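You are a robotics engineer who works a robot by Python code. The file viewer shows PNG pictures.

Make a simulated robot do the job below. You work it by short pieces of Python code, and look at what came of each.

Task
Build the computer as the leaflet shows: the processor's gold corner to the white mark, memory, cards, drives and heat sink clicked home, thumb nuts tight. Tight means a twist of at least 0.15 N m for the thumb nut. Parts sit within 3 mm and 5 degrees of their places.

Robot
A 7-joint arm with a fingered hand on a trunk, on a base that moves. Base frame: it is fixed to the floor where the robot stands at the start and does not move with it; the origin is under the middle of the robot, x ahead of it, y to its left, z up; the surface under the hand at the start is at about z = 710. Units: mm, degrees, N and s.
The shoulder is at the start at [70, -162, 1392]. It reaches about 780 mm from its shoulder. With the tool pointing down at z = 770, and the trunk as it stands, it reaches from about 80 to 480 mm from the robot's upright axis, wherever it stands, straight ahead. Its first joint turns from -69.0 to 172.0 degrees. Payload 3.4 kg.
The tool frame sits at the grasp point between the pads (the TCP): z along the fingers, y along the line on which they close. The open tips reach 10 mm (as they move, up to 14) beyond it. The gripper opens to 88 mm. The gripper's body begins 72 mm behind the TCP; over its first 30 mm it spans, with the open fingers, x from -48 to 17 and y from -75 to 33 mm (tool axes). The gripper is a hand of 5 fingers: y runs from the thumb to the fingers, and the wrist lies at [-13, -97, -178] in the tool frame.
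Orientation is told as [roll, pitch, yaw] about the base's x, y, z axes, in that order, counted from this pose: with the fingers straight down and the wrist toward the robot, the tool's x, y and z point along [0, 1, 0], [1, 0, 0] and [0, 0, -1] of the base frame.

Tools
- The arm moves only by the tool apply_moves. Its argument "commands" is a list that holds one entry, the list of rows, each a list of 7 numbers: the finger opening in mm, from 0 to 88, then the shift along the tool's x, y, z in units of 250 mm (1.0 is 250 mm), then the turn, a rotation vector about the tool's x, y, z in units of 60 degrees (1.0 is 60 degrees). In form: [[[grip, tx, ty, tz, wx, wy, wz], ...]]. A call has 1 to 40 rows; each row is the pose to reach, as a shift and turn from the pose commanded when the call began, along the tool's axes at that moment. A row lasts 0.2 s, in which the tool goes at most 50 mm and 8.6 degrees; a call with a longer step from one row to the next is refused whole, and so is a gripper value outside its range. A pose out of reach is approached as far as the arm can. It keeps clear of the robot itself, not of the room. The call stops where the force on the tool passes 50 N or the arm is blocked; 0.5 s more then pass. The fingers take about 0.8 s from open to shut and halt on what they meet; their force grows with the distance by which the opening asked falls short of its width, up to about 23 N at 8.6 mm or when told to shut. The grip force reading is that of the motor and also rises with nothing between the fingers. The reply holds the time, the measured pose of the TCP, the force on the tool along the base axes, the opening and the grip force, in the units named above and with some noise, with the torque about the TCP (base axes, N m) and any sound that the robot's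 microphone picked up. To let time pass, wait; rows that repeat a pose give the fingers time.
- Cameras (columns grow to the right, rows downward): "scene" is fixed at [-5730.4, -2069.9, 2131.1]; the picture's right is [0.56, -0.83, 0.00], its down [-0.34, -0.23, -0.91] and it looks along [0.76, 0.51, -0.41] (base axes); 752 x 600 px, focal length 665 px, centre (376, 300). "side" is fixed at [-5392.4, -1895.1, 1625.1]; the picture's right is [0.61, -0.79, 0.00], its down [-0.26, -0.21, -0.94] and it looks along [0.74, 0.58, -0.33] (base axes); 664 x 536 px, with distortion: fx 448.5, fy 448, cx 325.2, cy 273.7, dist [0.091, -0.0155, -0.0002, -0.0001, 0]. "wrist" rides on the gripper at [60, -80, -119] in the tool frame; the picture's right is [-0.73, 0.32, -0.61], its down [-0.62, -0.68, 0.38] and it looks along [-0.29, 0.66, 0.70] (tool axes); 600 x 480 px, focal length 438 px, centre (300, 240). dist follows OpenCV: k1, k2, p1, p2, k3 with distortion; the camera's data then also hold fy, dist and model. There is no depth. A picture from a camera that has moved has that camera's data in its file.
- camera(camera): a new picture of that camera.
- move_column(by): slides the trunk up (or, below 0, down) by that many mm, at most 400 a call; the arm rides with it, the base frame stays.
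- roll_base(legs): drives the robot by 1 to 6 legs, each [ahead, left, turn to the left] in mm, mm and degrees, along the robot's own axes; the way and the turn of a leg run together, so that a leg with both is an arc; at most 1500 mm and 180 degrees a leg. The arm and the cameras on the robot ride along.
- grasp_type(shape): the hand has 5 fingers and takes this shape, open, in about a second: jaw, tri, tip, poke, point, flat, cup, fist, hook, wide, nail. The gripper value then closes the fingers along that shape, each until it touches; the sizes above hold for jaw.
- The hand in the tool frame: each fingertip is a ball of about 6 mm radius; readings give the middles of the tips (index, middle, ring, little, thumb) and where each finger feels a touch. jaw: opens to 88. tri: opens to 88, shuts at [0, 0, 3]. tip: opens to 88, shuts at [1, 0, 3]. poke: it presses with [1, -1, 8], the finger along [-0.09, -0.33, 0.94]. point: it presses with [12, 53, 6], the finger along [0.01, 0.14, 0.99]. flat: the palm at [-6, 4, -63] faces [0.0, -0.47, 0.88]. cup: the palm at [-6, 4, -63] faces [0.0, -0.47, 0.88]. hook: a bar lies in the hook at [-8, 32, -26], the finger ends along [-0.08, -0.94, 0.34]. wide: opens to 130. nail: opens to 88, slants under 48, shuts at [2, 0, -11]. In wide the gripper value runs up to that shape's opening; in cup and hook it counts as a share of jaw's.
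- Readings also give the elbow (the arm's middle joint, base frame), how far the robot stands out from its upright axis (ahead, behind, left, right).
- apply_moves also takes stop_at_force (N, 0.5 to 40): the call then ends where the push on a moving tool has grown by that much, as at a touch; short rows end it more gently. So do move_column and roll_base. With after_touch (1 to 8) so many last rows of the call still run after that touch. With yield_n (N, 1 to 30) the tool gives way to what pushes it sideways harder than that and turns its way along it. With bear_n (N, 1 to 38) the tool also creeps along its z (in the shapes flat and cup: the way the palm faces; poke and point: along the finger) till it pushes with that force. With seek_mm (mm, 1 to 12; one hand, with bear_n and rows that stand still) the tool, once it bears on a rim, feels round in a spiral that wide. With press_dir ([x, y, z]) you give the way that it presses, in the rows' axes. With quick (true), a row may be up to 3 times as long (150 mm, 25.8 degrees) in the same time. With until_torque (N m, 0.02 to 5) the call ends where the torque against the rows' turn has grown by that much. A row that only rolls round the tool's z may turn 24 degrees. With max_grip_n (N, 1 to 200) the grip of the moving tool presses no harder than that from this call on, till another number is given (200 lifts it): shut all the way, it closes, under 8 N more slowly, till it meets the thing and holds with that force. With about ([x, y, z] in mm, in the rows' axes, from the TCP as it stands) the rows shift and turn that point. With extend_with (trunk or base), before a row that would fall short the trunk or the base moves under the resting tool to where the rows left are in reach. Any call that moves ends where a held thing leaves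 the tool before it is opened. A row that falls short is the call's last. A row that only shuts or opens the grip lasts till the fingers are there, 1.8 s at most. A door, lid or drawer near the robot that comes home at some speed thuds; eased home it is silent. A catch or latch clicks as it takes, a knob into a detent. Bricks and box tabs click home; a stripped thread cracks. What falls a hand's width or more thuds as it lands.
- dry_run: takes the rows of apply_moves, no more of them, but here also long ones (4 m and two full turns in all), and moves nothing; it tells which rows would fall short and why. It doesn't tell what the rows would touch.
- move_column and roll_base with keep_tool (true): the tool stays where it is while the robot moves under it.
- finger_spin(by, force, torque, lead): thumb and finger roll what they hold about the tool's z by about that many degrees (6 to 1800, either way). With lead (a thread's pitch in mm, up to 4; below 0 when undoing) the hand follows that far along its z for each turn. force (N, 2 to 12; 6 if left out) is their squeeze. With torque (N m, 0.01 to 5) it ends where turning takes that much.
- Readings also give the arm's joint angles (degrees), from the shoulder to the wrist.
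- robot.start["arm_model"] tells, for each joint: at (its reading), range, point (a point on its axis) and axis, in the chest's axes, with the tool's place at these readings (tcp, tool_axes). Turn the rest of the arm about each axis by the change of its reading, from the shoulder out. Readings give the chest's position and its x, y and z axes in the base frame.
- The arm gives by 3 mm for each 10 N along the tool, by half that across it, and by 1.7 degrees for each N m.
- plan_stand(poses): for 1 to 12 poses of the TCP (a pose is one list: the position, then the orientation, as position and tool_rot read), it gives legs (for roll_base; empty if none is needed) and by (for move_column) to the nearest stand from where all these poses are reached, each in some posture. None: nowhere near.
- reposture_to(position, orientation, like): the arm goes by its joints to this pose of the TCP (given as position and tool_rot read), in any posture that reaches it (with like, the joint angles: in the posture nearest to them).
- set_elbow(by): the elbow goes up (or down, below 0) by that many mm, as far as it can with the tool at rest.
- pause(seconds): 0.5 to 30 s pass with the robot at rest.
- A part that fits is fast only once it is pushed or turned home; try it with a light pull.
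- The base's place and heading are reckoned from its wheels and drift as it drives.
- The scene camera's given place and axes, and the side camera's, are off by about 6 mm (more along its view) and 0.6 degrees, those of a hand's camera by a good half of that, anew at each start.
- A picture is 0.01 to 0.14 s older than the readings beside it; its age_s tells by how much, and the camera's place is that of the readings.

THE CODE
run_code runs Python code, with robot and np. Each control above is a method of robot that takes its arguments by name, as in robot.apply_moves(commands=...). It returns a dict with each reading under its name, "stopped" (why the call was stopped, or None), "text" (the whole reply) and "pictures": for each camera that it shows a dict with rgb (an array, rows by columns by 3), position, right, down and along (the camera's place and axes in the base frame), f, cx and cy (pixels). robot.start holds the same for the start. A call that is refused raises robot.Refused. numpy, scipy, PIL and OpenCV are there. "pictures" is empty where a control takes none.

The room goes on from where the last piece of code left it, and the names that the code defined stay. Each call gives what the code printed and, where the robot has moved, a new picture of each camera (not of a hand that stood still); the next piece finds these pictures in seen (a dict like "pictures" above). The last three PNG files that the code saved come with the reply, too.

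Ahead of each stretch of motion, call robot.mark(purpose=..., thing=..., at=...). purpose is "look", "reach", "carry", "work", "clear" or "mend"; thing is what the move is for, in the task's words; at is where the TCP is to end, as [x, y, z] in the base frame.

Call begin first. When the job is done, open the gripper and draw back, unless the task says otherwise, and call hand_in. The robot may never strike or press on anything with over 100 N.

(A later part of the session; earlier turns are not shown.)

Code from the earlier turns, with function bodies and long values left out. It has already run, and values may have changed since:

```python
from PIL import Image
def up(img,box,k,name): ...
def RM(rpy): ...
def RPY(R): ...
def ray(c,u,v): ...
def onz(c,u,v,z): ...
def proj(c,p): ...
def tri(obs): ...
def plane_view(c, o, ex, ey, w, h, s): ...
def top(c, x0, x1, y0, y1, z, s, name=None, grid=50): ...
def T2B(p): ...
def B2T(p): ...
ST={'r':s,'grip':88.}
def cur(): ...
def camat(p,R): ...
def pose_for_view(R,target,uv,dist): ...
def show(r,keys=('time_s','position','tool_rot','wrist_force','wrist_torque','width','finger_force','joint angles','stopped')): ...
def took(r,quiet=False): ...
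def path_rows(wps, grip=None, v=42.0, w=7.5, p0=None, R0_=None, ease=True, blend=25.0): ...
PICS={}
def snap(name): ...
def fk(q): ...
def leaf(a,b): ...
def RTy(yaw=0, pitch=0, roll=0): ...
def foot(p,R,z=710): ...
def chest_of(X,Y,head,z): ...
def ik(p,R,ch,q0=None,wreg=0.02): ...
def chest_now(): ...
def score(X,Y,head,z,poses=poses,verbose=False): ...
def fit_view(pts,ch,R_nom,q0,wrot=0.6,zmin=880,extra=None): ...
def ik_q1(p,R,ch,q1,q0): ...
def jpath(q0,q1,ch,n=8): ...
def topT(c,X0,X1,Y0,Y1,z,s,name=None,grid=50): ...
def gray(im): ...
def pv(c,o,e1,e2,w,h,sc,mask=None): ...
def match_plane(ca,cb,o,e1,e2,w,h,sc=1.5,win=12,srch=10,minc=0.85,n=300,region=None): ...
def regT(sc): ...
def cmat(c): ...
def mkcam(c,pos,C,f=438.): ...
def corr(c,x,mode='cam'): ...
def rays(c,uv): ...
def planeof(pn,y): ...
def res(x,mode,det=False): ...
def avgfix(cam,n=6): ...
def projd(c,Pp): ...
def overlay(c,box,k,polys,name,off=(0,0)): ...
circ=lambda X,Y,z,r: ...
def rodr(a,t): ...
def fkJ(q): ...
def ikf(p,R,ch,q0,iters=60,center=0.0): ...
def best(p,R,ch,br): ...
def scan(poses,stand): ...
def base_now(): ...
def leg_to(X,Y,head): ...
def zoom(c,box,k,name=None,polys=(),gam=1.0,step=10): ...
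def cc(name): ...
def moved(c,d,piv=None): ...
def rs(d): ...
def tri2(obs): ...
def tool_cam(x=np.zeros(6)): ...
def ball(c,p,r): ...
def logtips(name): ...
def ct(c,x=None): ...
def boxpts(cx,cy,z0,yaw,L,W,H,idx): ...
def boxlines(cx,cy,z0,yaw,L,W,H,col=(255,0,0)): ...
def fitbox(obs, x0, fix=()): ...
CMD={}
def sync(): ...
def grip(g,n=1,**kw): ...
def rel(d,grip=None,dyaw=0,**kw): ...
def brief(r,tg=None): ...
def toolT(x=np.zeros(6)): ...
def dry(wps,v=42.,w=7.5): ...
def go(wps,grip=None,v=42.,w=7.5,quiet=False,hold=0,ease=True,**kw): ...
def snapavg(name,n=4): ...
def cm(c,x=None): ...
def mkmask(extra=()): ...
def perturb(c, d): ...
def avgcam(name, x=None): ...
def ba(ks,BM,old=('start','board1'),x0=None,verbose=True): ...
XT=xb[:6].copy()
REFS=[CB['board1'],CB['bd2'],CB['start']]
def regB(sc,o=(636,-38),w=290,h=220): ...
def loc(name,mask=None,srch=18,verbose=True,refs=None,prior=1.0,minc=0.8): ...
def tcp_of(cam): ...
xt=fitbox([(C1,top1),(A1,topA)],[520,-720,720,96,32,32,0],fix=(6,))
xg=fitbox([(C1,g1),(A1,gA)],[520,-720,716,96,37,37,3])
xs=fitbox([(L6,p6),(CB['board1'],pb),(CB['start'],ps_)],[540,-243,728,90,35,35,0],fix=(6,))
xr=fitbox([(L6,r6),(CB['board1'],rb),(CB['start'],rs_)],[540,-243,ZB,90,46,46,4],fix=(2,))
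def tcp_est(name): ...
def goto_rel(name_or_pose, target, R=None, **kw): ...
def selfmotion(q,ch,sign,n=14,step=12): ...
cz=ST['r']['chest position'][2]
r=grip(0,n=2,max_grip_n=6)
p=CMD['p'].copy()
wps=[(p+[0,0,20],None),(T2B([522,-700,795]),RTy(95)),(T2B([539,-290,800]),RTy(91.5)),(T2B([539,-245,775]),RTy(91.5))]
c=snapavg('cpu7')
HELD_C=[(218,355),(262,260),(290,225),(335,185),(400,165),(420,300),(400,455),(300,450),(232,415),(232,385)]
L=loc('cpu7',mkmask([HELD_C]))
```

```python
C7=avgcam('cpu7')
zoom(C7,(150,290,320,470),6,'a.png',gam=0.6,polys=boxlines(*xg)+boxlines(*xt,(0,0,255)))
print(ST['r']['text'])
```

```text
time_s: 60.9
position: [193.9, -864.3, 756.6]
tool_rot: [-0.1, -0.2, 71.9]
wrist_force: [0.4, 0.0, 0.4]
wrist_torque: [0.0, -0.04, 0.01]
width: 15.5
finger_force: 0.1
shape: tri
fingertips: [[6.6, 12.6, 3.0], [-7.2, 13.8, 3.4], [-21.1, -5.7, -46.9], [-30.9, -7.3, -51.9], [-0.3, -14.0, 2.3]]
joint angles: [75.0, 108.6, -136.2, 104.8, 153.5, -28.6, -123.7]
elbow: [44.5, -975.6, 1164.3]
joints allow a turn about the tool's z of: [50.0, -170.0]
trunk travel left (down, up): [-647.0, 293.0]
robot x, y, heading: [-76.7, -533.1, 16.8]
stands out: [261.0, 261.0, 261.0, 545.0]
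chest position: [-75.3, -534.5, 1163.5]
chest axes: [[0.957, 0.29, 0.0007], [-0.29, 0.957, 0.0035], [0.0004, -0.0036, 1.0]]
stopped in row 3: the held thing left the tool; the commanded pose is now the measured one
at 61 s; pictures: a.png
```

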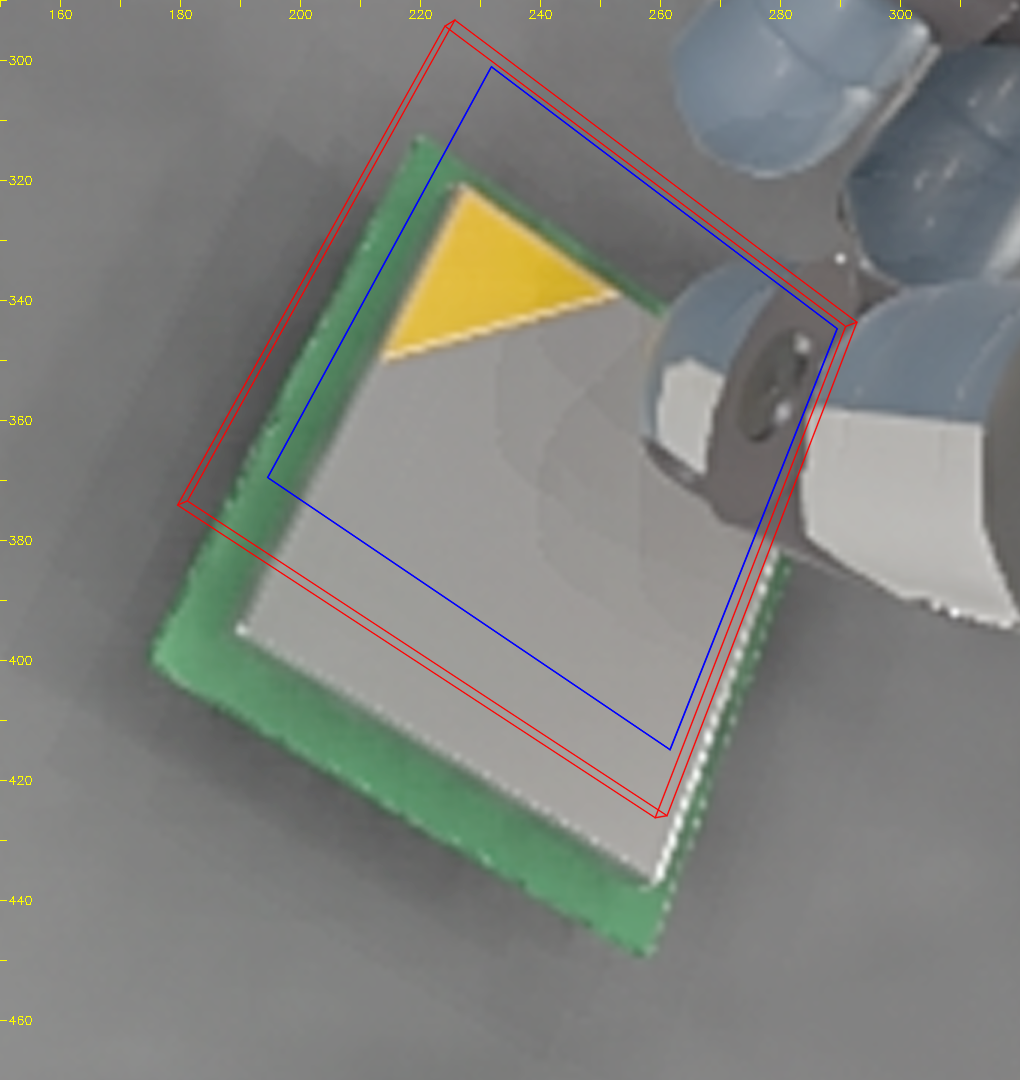

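```python
t7={(1,1,1):(227,320),(-1,1,1):(189.2,395.3),(-1,-1,1):(259.5,438)}
fitbox([(C7,t7)],[522,-726,729,95,31.5,31.5,0],fix=(4,5,6)); xt7=fitbox([(C7,t7)],[522,-726,729,95,31.5,31.5,0],fix=(2,4,5,6))
robot.mark(purpose='mend',thing='processor',at=T2B([522,-720,750]).tolist())
r=took(robot.grasp_type(shape='nail'),True); brief(r); print(r['fingertips']); ST['grip']=88.
r=took(robot.move_column(by=-45,keep_tool=True),True); brief(r)
r=go([(T2B([522.3,-719.5,752]),RTy(96.5),46)],hold=3); print(r['fingertips'])
c=snapavg('cpu8'); tc=tool_cam(XT); tc['rgb']=c['rgb']
zoom(tc,(170,200,400,460),4,'a.png',gam=0.6,polys=[(ball(tc,t,6),(255,0,0)) for t in c['tips'][[0,4]]])
```

```text
[ 525.04 -726.92  729.81   96.78   31.5    31.5     0.  ] rms 0.13
[ 525.33 -726.57  729.     96.77   31.5    31.5     0.  ] rms 0.25
t=62.2 T=[520.7, -714.5, 756.4] rot=[-0.1, -0.1, 95.4] F=[-0.4, 0.4, -0.4] M=[0.0, -0.01, 0.0] w=80.6 ff=0.0 q=[75, 109, -136, 105, 154, -28, -124]
[[1.5, 46.8, 2.8], [-8.0, -3.9, -38.0], [-20.8, -5.7, -46.5], [-30.9, -7.3, -51.9], [-0.6, -47.6, 1.4]]
t=63.8 T=[520.5, -714.7, 756.9] rot=[-0.1, -0.1, 95.4] F=[0.3, -0.5, -0.5] M=[-0.0, 0.03, 0.0] w=85.1 ff=0.1 q=[62, 114, -120, 112, 150, -31, -117]
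t=65.0 T=[522.6, -719.0, 751.6] rot=[0.4, 0.2, 96.4] F=[0.3, 0.3, -0.1] M=[-0.02, 0.02, -0.03] w=49.6 ff=0.0 q=[62, 113, -120, 110, 150, -32, -118] err=[0.3, 0.5, -0.4]
   | mean force: [0.07, 0.06, 0.08]
[[0.4, 29.3, -10.5], [-7.0, -3.6, -39.6], [-21.3, -5.6, -46.9], [-29.9, -6.4, -53.1], [1.2, -30.7, -8.9]]
at 65 s; pictures: scene, wrist, side, a.png
```

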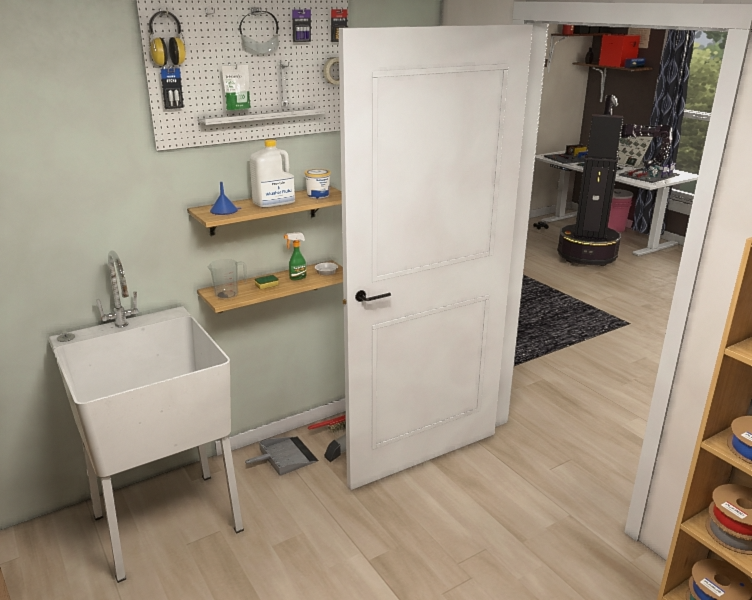

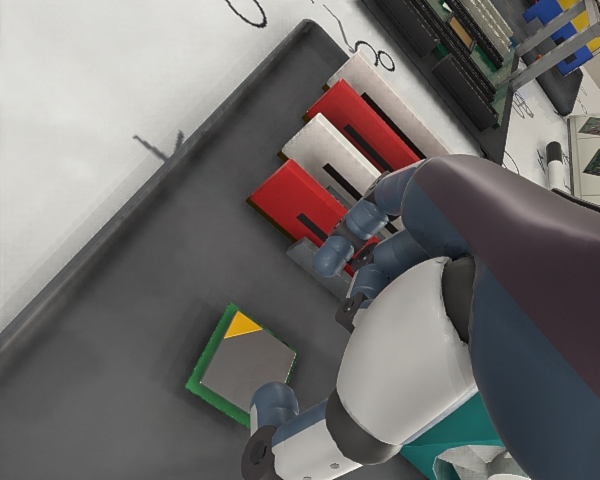

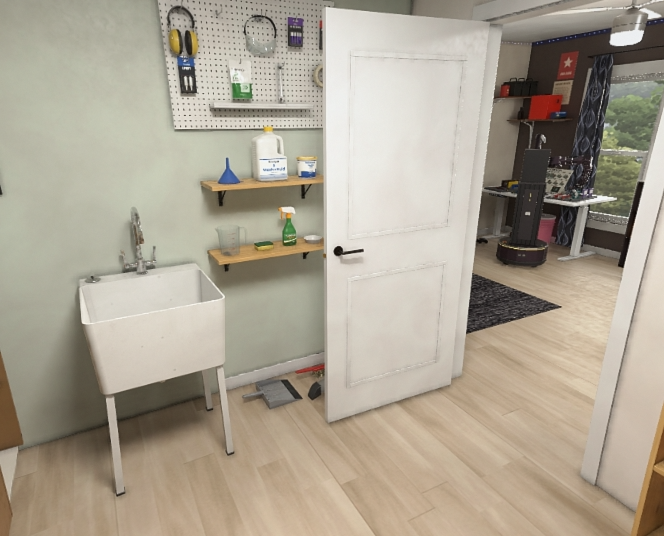

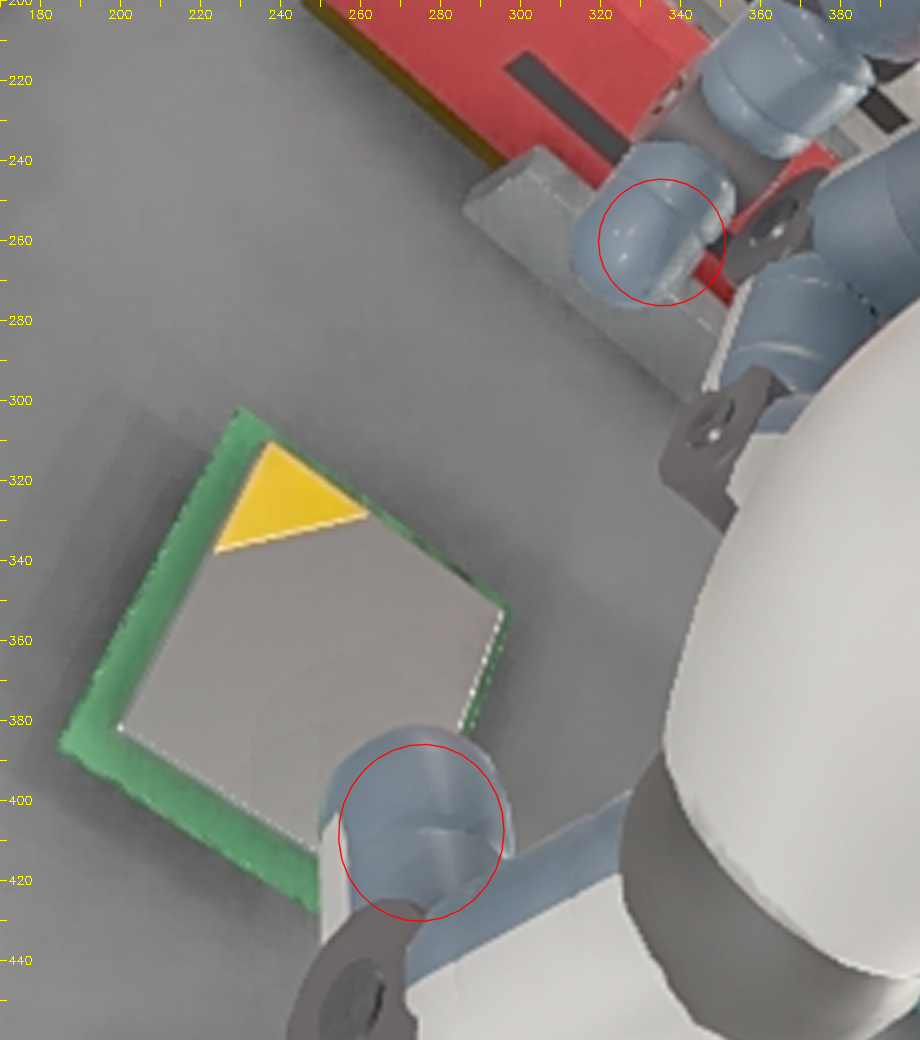

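```python
C8=avgcam('cpu8'); t8={(1,1,1):(237.6,310),(1,-1,1):(296,352.5),(-1,1,1):(199.2,382.2)}
fitbox([(C8,t8)],[522,-726,729,95,31.5,31.5,0],fix=(4,5,6)); x8=fitbox([(C8,t8)],[522,-726,729,95,31.5,31.5,0],fix=(2,4,5,6))
print(B2T(tcp_est('cpu8')[0]))
robot.mark(purpose='reach',thing='processor',at=T2B([x8[0]+0.8,x8[1]+3.5,721.8]).tolist())
r=goto_rel('cpu8',[x8[0]+0.6,x8[1]+3.3,722.0],RTy(x8[3]),grip=48,v=8,stop_at_force=2.5,hold=1); print(r['fingertips'])
c=snapavg('cpu9'); tc=tool_cam(XT); tc['rgb']=c['rgb']; print(B2T(tcp_est('cpu9')[0]))
zoom(tc,(200,200,400,460),4,'a.png',gam=0.6,polys=[(ball(tc,t,6),(255,0,0)) for t in c['tips'][[0,4]]])
```

```text
[ 525.2  -726.23  728.41   96.87   31.5    31.5     0.  ] rms 0.42
[ 525.01 -726.55  729.     96.87   31.5    31.5     0.  ] rms 0.44
[ 522.89928264 -718.21455373  752.23558501]
t=66.8 T=[523.7, -723.3, 720.3] rot=[-0.4, 0.0, 97.0] F=[0.5, -0.6, -0.6] M=[0.0, -0.01, -0.01] w=48.5 ff=0.0 q=[70, 109, -131, 104, 154, -31, -125] err=[-1.3, 1.3, -1.5]
[[-0.5, 30.6, -9.9], [-7.1, -2.8, -38.5], [-21.4, -5.9, -46.1], [-30.8, -7.3, -52.8], [0.0, -30.5, -10.5]]
[ 525.62561965 -722.98780495  721.20722697]
at 67 s; pictures: scene, wrist, side, a.png
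```

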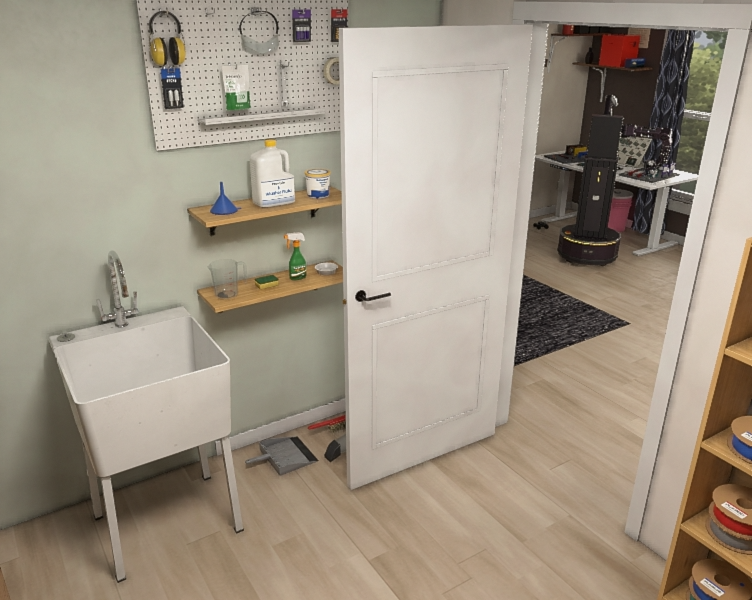

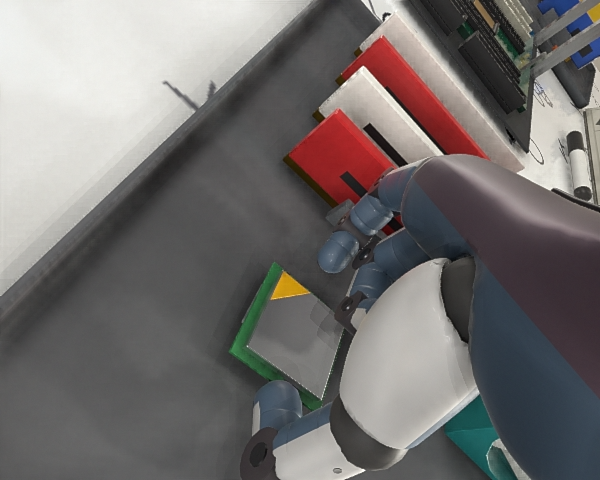

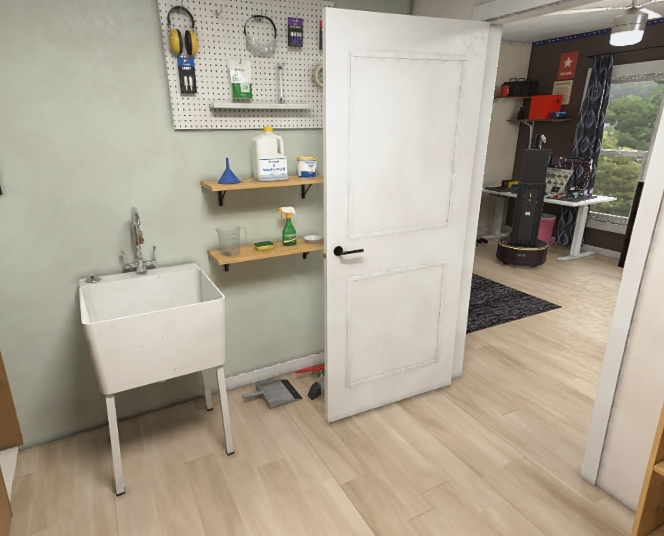

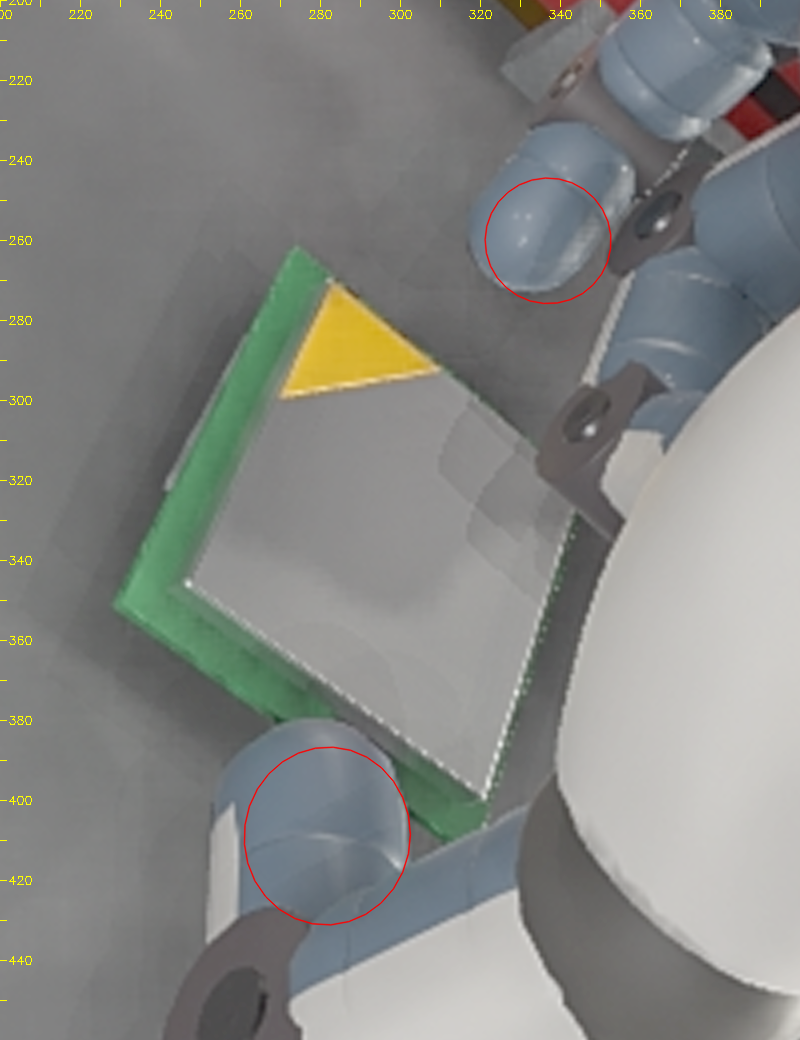

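```python
t9={(1,1,1):(283.5,270),(-1,1,1):(246,346),(-1,-1,1):(321.5,400)}
fitbox([(toolT(XT),t9)],[0,0,-2,0,31.5,31.5,0],fix=(4,5,6))
r=grip(0,n=2,max_grip_n=5); print(r['fingertips'])
c=snapavg('cpu10'); tc['rgb']=c['rgb']
zoom(tc,(200,200,400,460),4,'a.png',gam=0.6,polys=[(ball(tc,t,6),(255,0,0)) for t in c['tips'][[0,4]]])
```

```text
[-3.57  1.18  7.31 -0.29 31.5  31.5   0.  ] rms 0.38
t=68.5 T=[525.1, -723.6, 722.1] rot=[-0.5, 0.0, 97.0] F=[1.1, -1.0, 3.4] M=[-0.04, 0.02, -0.01] w=27.0 ff=4.8 q=[70, 109, -131, 104, 154, -31, -125]
   | mean force: [0.1, -0.14, 0.91]
   | touch: [[-1.4, 15.2, -5.9], -, -, -, [-1.2, -16.4, -5.1]]
[[2.1, 17.6, -10.9], [-6.5, -2.5, -45.0], [-21.6, -6.3, -50.8], [-29.8, -7.1, -55.9], [1.8, -22.3, -11.6]]
at 68 s; pictures: scene, wrist, side, a.png
```

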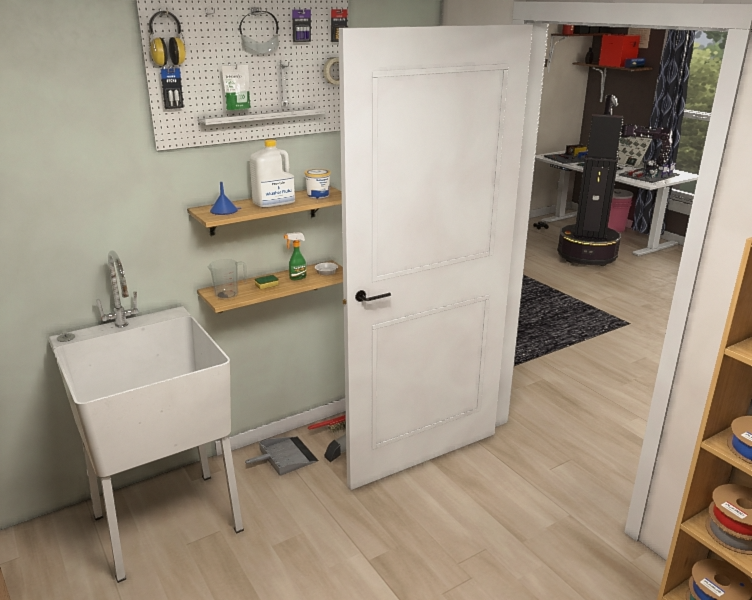

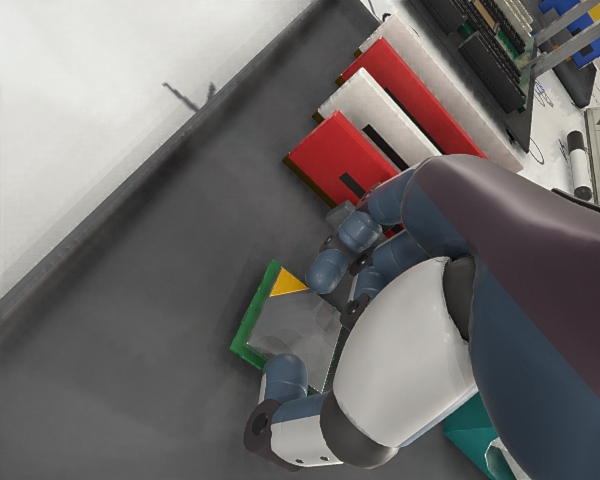

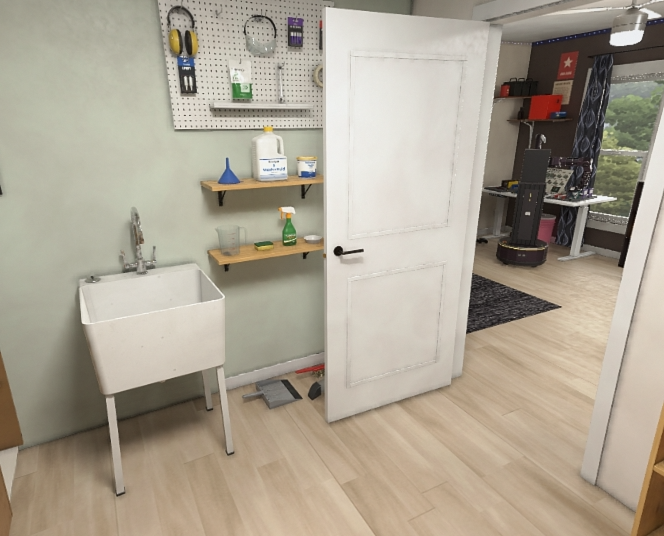

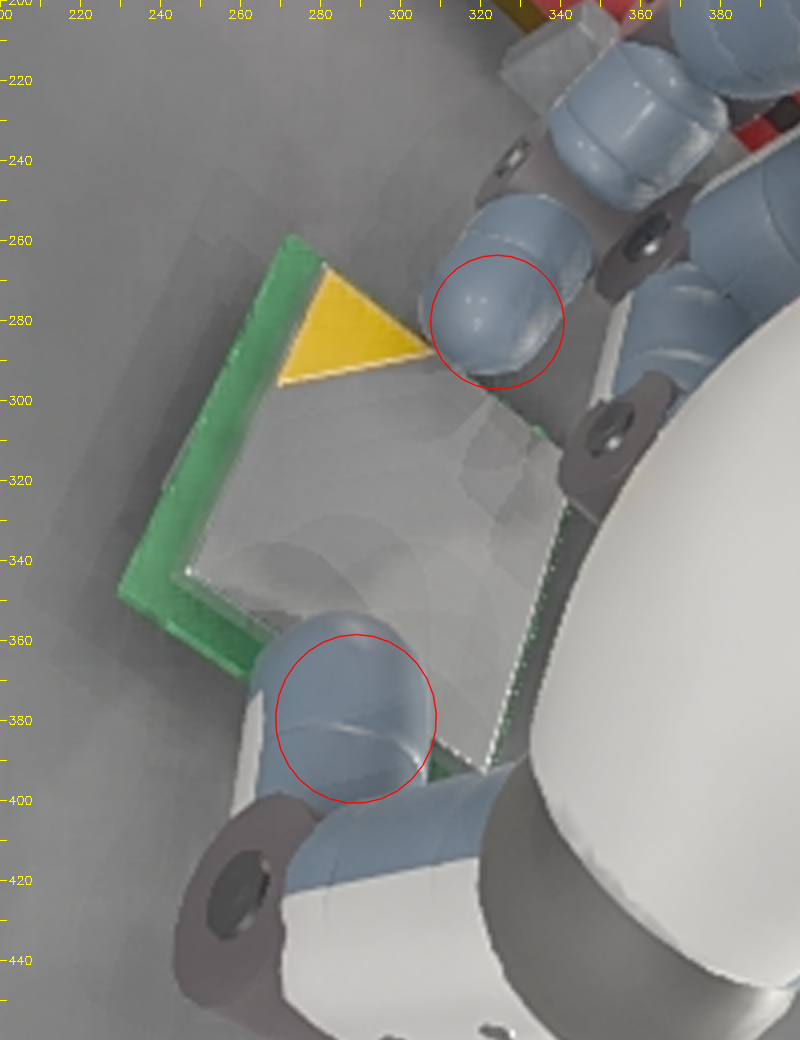

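```python
t_=tool_cam(XT)
for uv,cen in(((260,425),(1.8,-22.3,-11.6)),((266,395),(-0.1,-23.8,3.2))):
    d=ray(t_,*uv); p=t_['position']+d*(cen[0]+8-t_['position'][0])/d[0]; print(p.round(1),np.degrees(np.arctan2(cen[1]-p[1],cen[2]-p[2])).round())
robot.mark(purpose='mend',thing='processor',at=(CMD['p']+[0,0,-3.6]).tolist())
grip(45)
r=rel([0,0,-3.6],v=2,stop_at_force=3,hold=1)
c=snapavg('cpu11'); print(B2T(tcp_est('cpu11')[0]))
r=grip(0,n=2,max_grip_n=5); print(r['fingertips'])
c=snapavg('cpu12'); ims=[]
for k in('cpu11','cpu12'):
    tc['rgb']=PICS[k]['rgb']; ims.append(zoom(tc,(220,220,380,440),4,None,gam=0.6))
Image.fromarray(np.hstack(ims)).save('a.png')
```

```text
[  9.8 -41.5 -20.1] 66.0
[  7.9 -31.2 -13.4] 24.0
t=69.7 T=[525.2, -722.6, 721.2] rot=[-0.4, 0.0, 97.0] F=[0.6, 0.4, -0.5] M=[0.03, -0.04, -0.03] w=43.3 ff=0.0 q=[70, 109, -131, 104, 154, -31, -125]
   | mean force: [-0.3, 0.01, 1.1]
t=70.7 T=[525.4, -724.5, 717.9] rot=[-0.4, 0.0, 97.0] F=[0.1, -0.6, -0.8] M=[0.0, -0.01, -0.01] w=43.8 ff=0.0 q=[71, 109, -133, 104, 155, -31, -126] err=[0.4, 0.0, -0.3]
[ 526.1168091  -723.10052579  717.87683843]
t=72.2 T=[525.1, -724.2, 718.3] rot=[-0.4, 0.0, 97.0] F=[0.7, -0.4, 3.7] M=[0.02, -0.01, 0.0] w=31.4 ff=4.9 q=[71, 109, -132, 104, 155, -31, -126]
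   | mean force: [0.03, -0.15, 1.49]
   | touch: [[-0.6, 17.7, -6.6], -, -, -, [2.1, -19.3, -6.6]]
[[1.2, 21.2, -11.1], [-6.8, -3.0, -46.1], [-19.4, -5.7, -52.7], [-29.7, -7.1, -57.4], [0.9, -22.7, -11.9]]
at 72 s; pictures: scene, wrist, side, a.png
```

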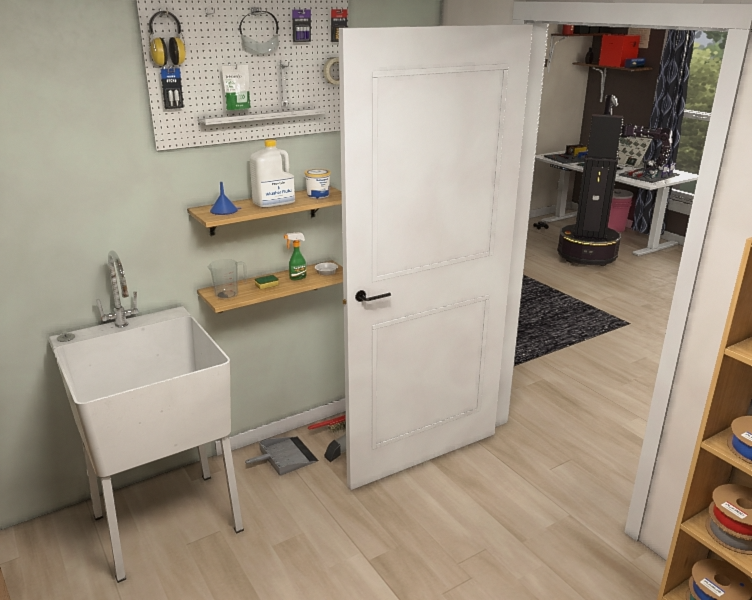

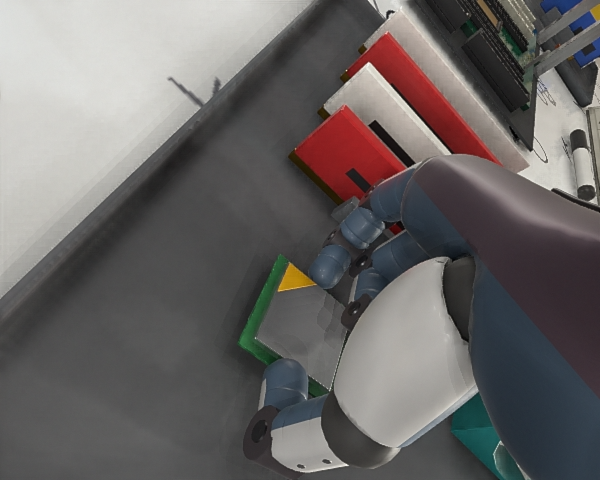

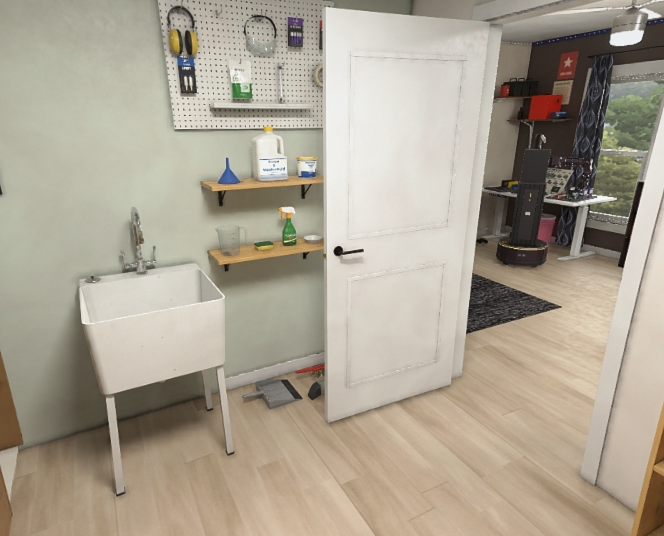

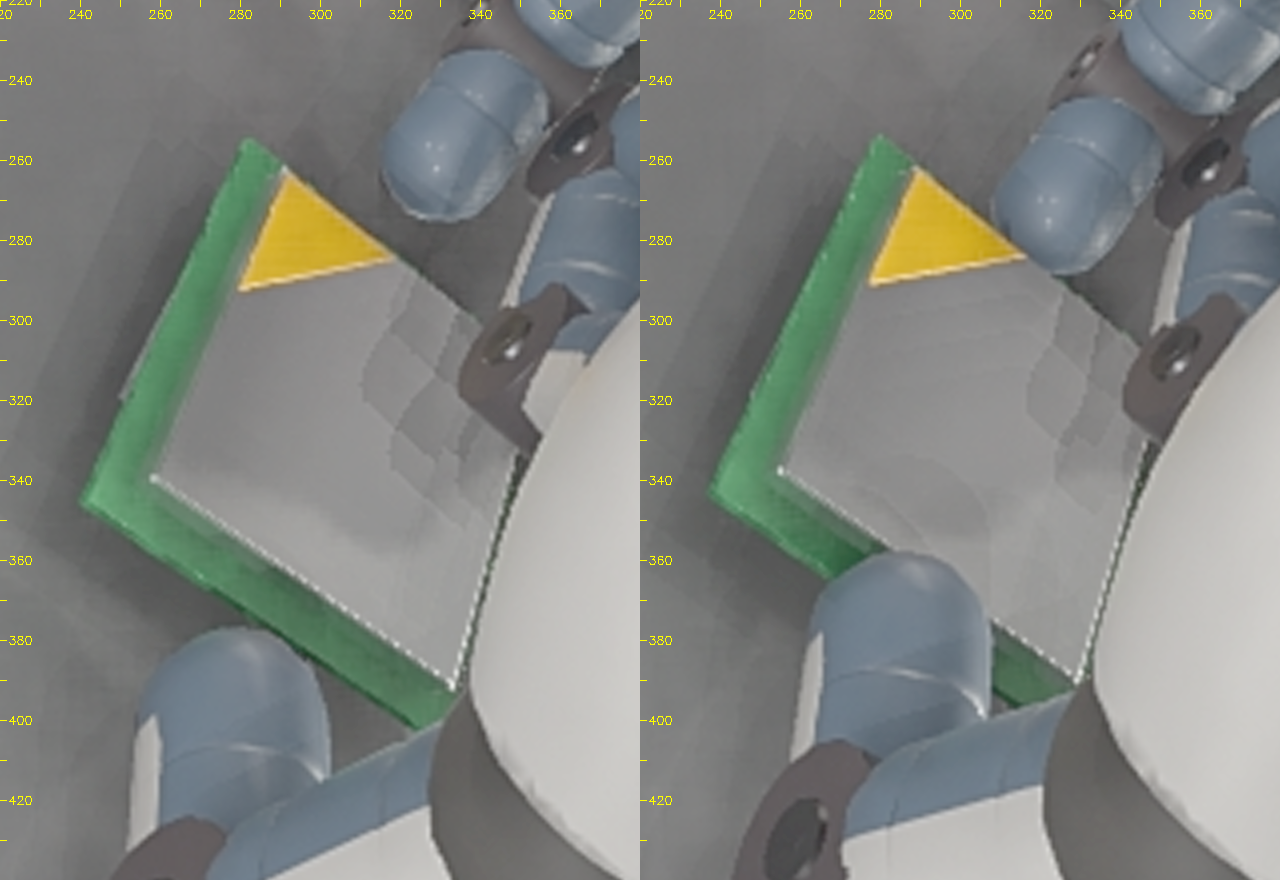

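```python
robot.mark(purpose='carry',thing='processor',at=T2B([539,-244,727]).tolist())
r=rel([0,0,6],v=1.5,hold=2); print(r['fingertips'])
c=snapavg('cpu13'); ims=[]
for k in('cpu12','cpu13'):
    tc['rgb']=PICS[k]['rgb']; ims.append(zoom(tc,(220,220,380,440),4,None,gam=0.6))
Image.fromarray(np.hstack(ims)).save('a.png')
```

```text
t=73.8 T=[525.2, -723.8, 723.2] rot=[-0.4, 0.0, 97.0] F=[0.4, -0.7, -0.2] M=[-0.02, 0.02, -0.01] w=30.9 ff=5.0 q=[69, 110, -130, 105, 154, -31, -125] err=[0.2, 0.7, -1.0]
   | mean force: [-0.13, -0.23, -0.71]
   | touch: [[-0.1, 18.7, -5.7], -, -, -, [2.6, -19.8, -6.0]]
[[0.5, 21.1, -10.5], [-6.9, -1.5, -48.0], [-21.0, -5.3, -53.4], [-31.2, -5.4, -57.7], [0.9, -22.7, -11.9]]
at 74 s; pictures: scene, wrist, side, a.png
```

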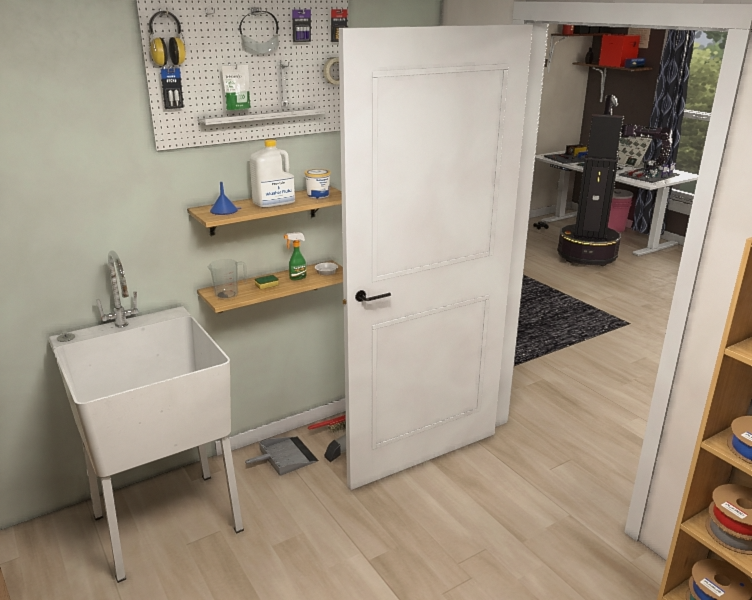

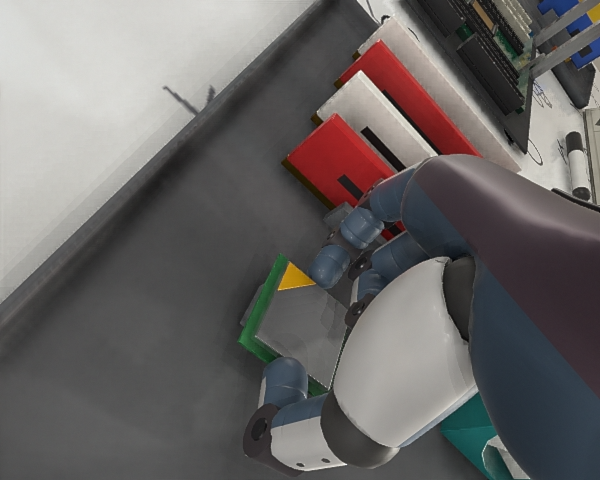

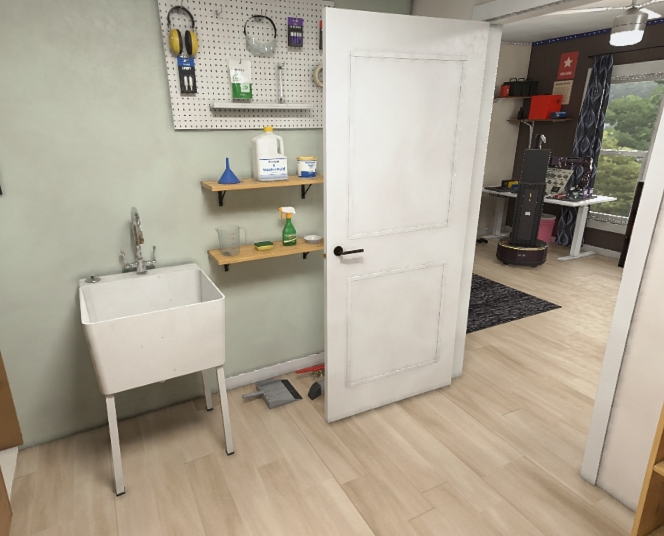

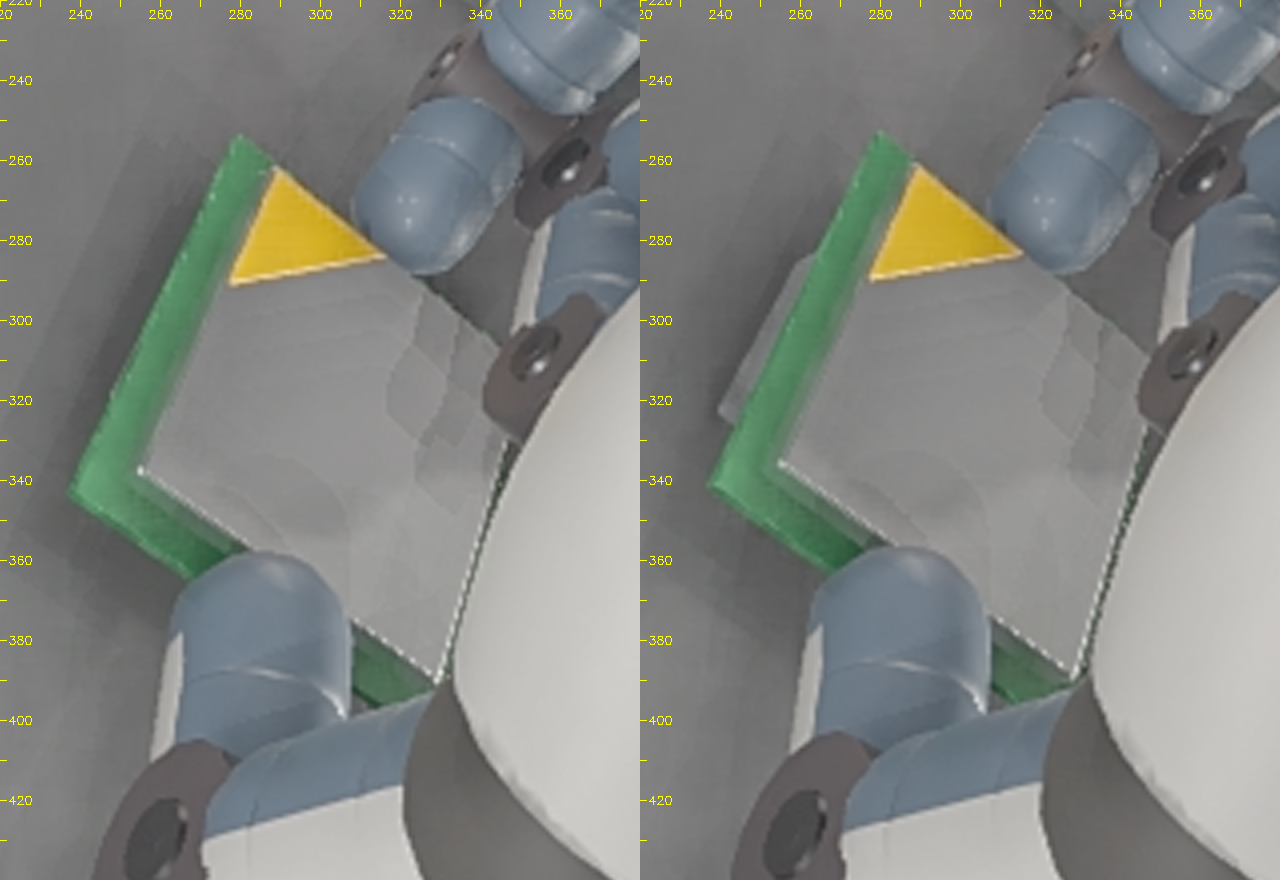

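```python
p=CMD['p'].copy()
wps=[(p+[0,0,14],None),(T2B([526,-712,775]),RTy(96)),(T2B([537,-300,782]),RTy(90.5)),(T2B([539.5,-246,770]),RTy(90))]
r=go(wps,v=26,hold=2)
c=snapavg('cpu14'); HELD_N=[(230,345),(275,245),(320,215),(345,185),(400,165),(420,300),(410,479),(238,479),(238,420),(255,370)]
L=loc('cpu14',mkmask([HELD_N]))
zoom(L,(170,240,360,420),6,'a.png',gam=0.7,polys=boxlines(*xs,(0,255,255)))
```

```text
t=79.5 T=[542.1, -246.5, 766.4] rot=[-0.0, 0.2, 90.2] F=[-0.7, -0.3, -0.4] M=[0.0, 0.02, 0.0] w=30.0 ff=5.0 q=[42, 38, -59, 104, 51, -60, 6] err=[2.6, -0.5, -3.6]
   | mean force: [0.0, 0.06, -0.35]
   | touch: [[0.3, 17.9, -6.1], -, -, -, [2.0, -18.6, -6.2]]
loc cpu14 n 364 / 364 d [-0.12  0.52  0.99 -0.06  0.   -0.04] res 0.09
at 79 s; pictures: scene, wrist, side, a.png
```

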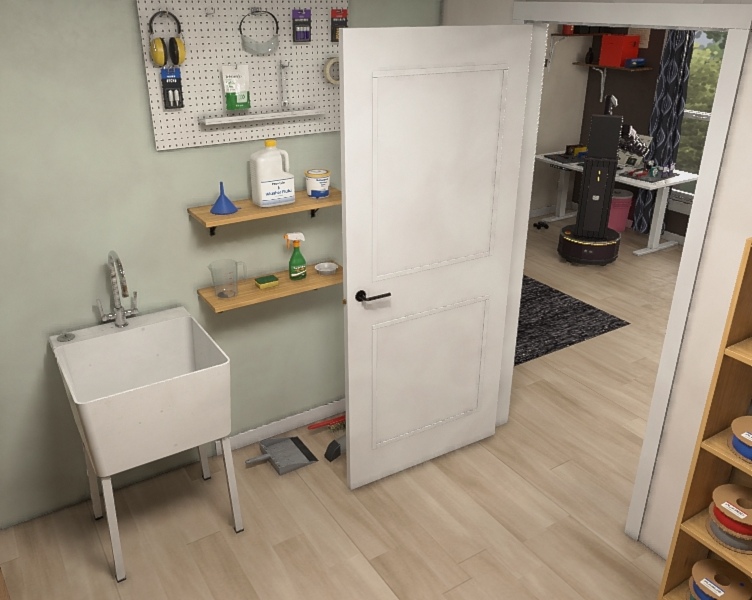

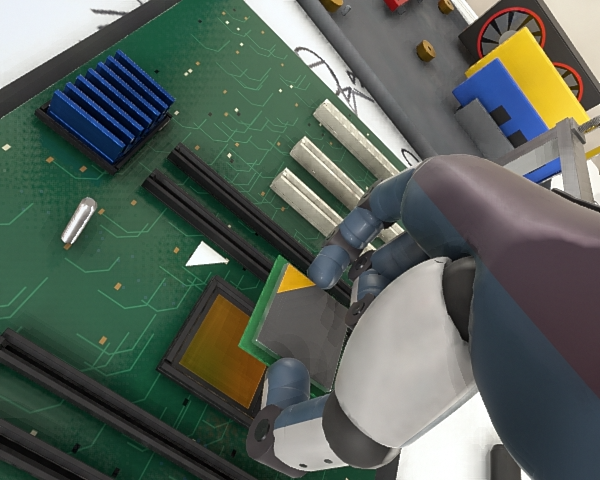

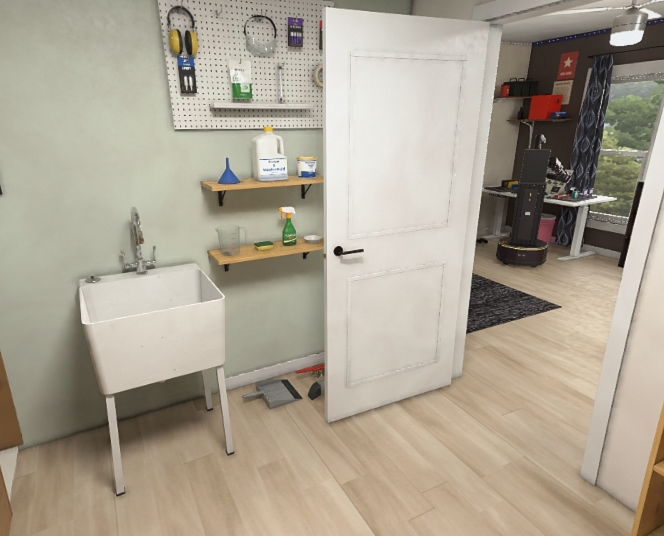

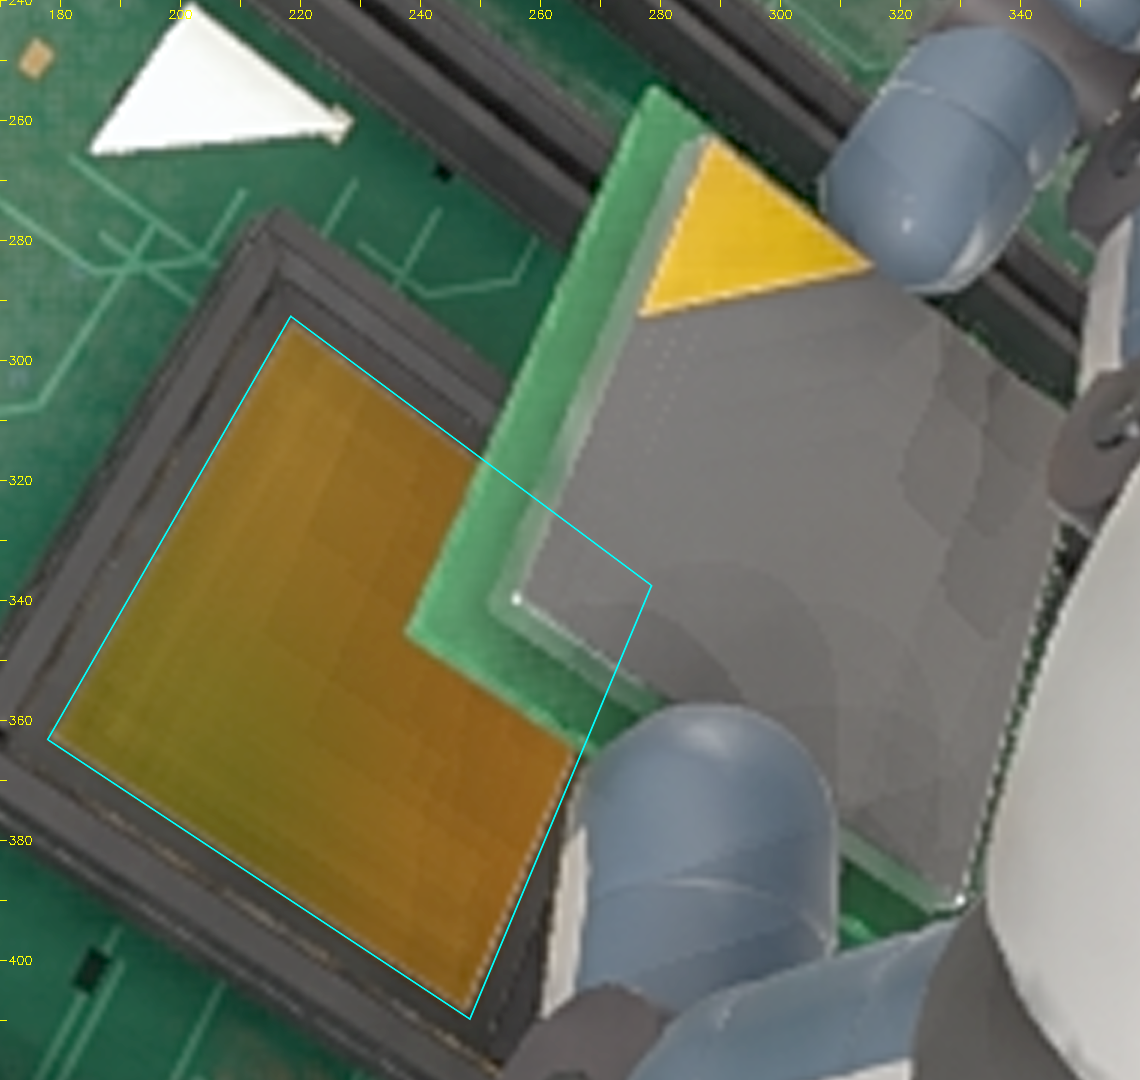

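```python
t14={(1,1,1):(288.4,261.8),(-1,1,1):(255.4,340.2),(-1,-1,1):(331,391)}
x14=fitbox([(L,t14)],[539,-244,775,90,31.5,31.5,0],fix=(4,5,6))
fitbox([(toolT(XT),t14)],[0,0,9,0,31.5,31.5,0],fix=(4,5,6))
REFS.append(L)
d=np.array([539.2-x14[0],-244.35-x14[1],739.5-x14[2]]); print(d)
r=rel(d,dyaw=90.35-x14[3],v=12,stop_at_force=2.5,hold=1)
c=snapavg('cpu15'); L=loc('cpu15',mkmask([HELD_N]))
x15=fitbox([(L,t14)],[539,-244,775,90,31.5,31.5,0],fix=(4,5,6))
zoom(L,(190,230,360,410),6,'a.png',gam=0.7,polys=boxlines(*xs,(0,255,255))+boxlines(*x15))
```

```text
[ 540.53 -246.12  778.16   92.35   31.5    31.5     0.  ] rms 0.21
[-1.21  1.31 10.3   2.19 31.5  31.5   0.  ] rms 0.26
[ -1.33442295   1.76659782 -38.66120071]
t=81.5 T=[536.8, -243.2, 730.3] rot=[-0.1, 0.4, 88.2] F=[0.2, 0.4, -0.8] M=[-0.02, -0.03, 0.0] w=29.9 ff=5.1 q=[39, 35, -60, 100, 46, -56, 6] err=[-1.4, 1.0, -1.0]
   | touch: [[-0.5, 17.3, -5.5], -, -, -, [2.9, -19.3, -5.9]]
loc cpu15 n 429 / 429 d [ 0.91 -0.04 -0.22  0.01  0.06 -0.08] res 0.09
[ 536.9  -244.42  740.19   90.42   31.5    31.5     0.  ] rms 0.15
at 81 s; pictures: scene, wrist, side, a.png
```

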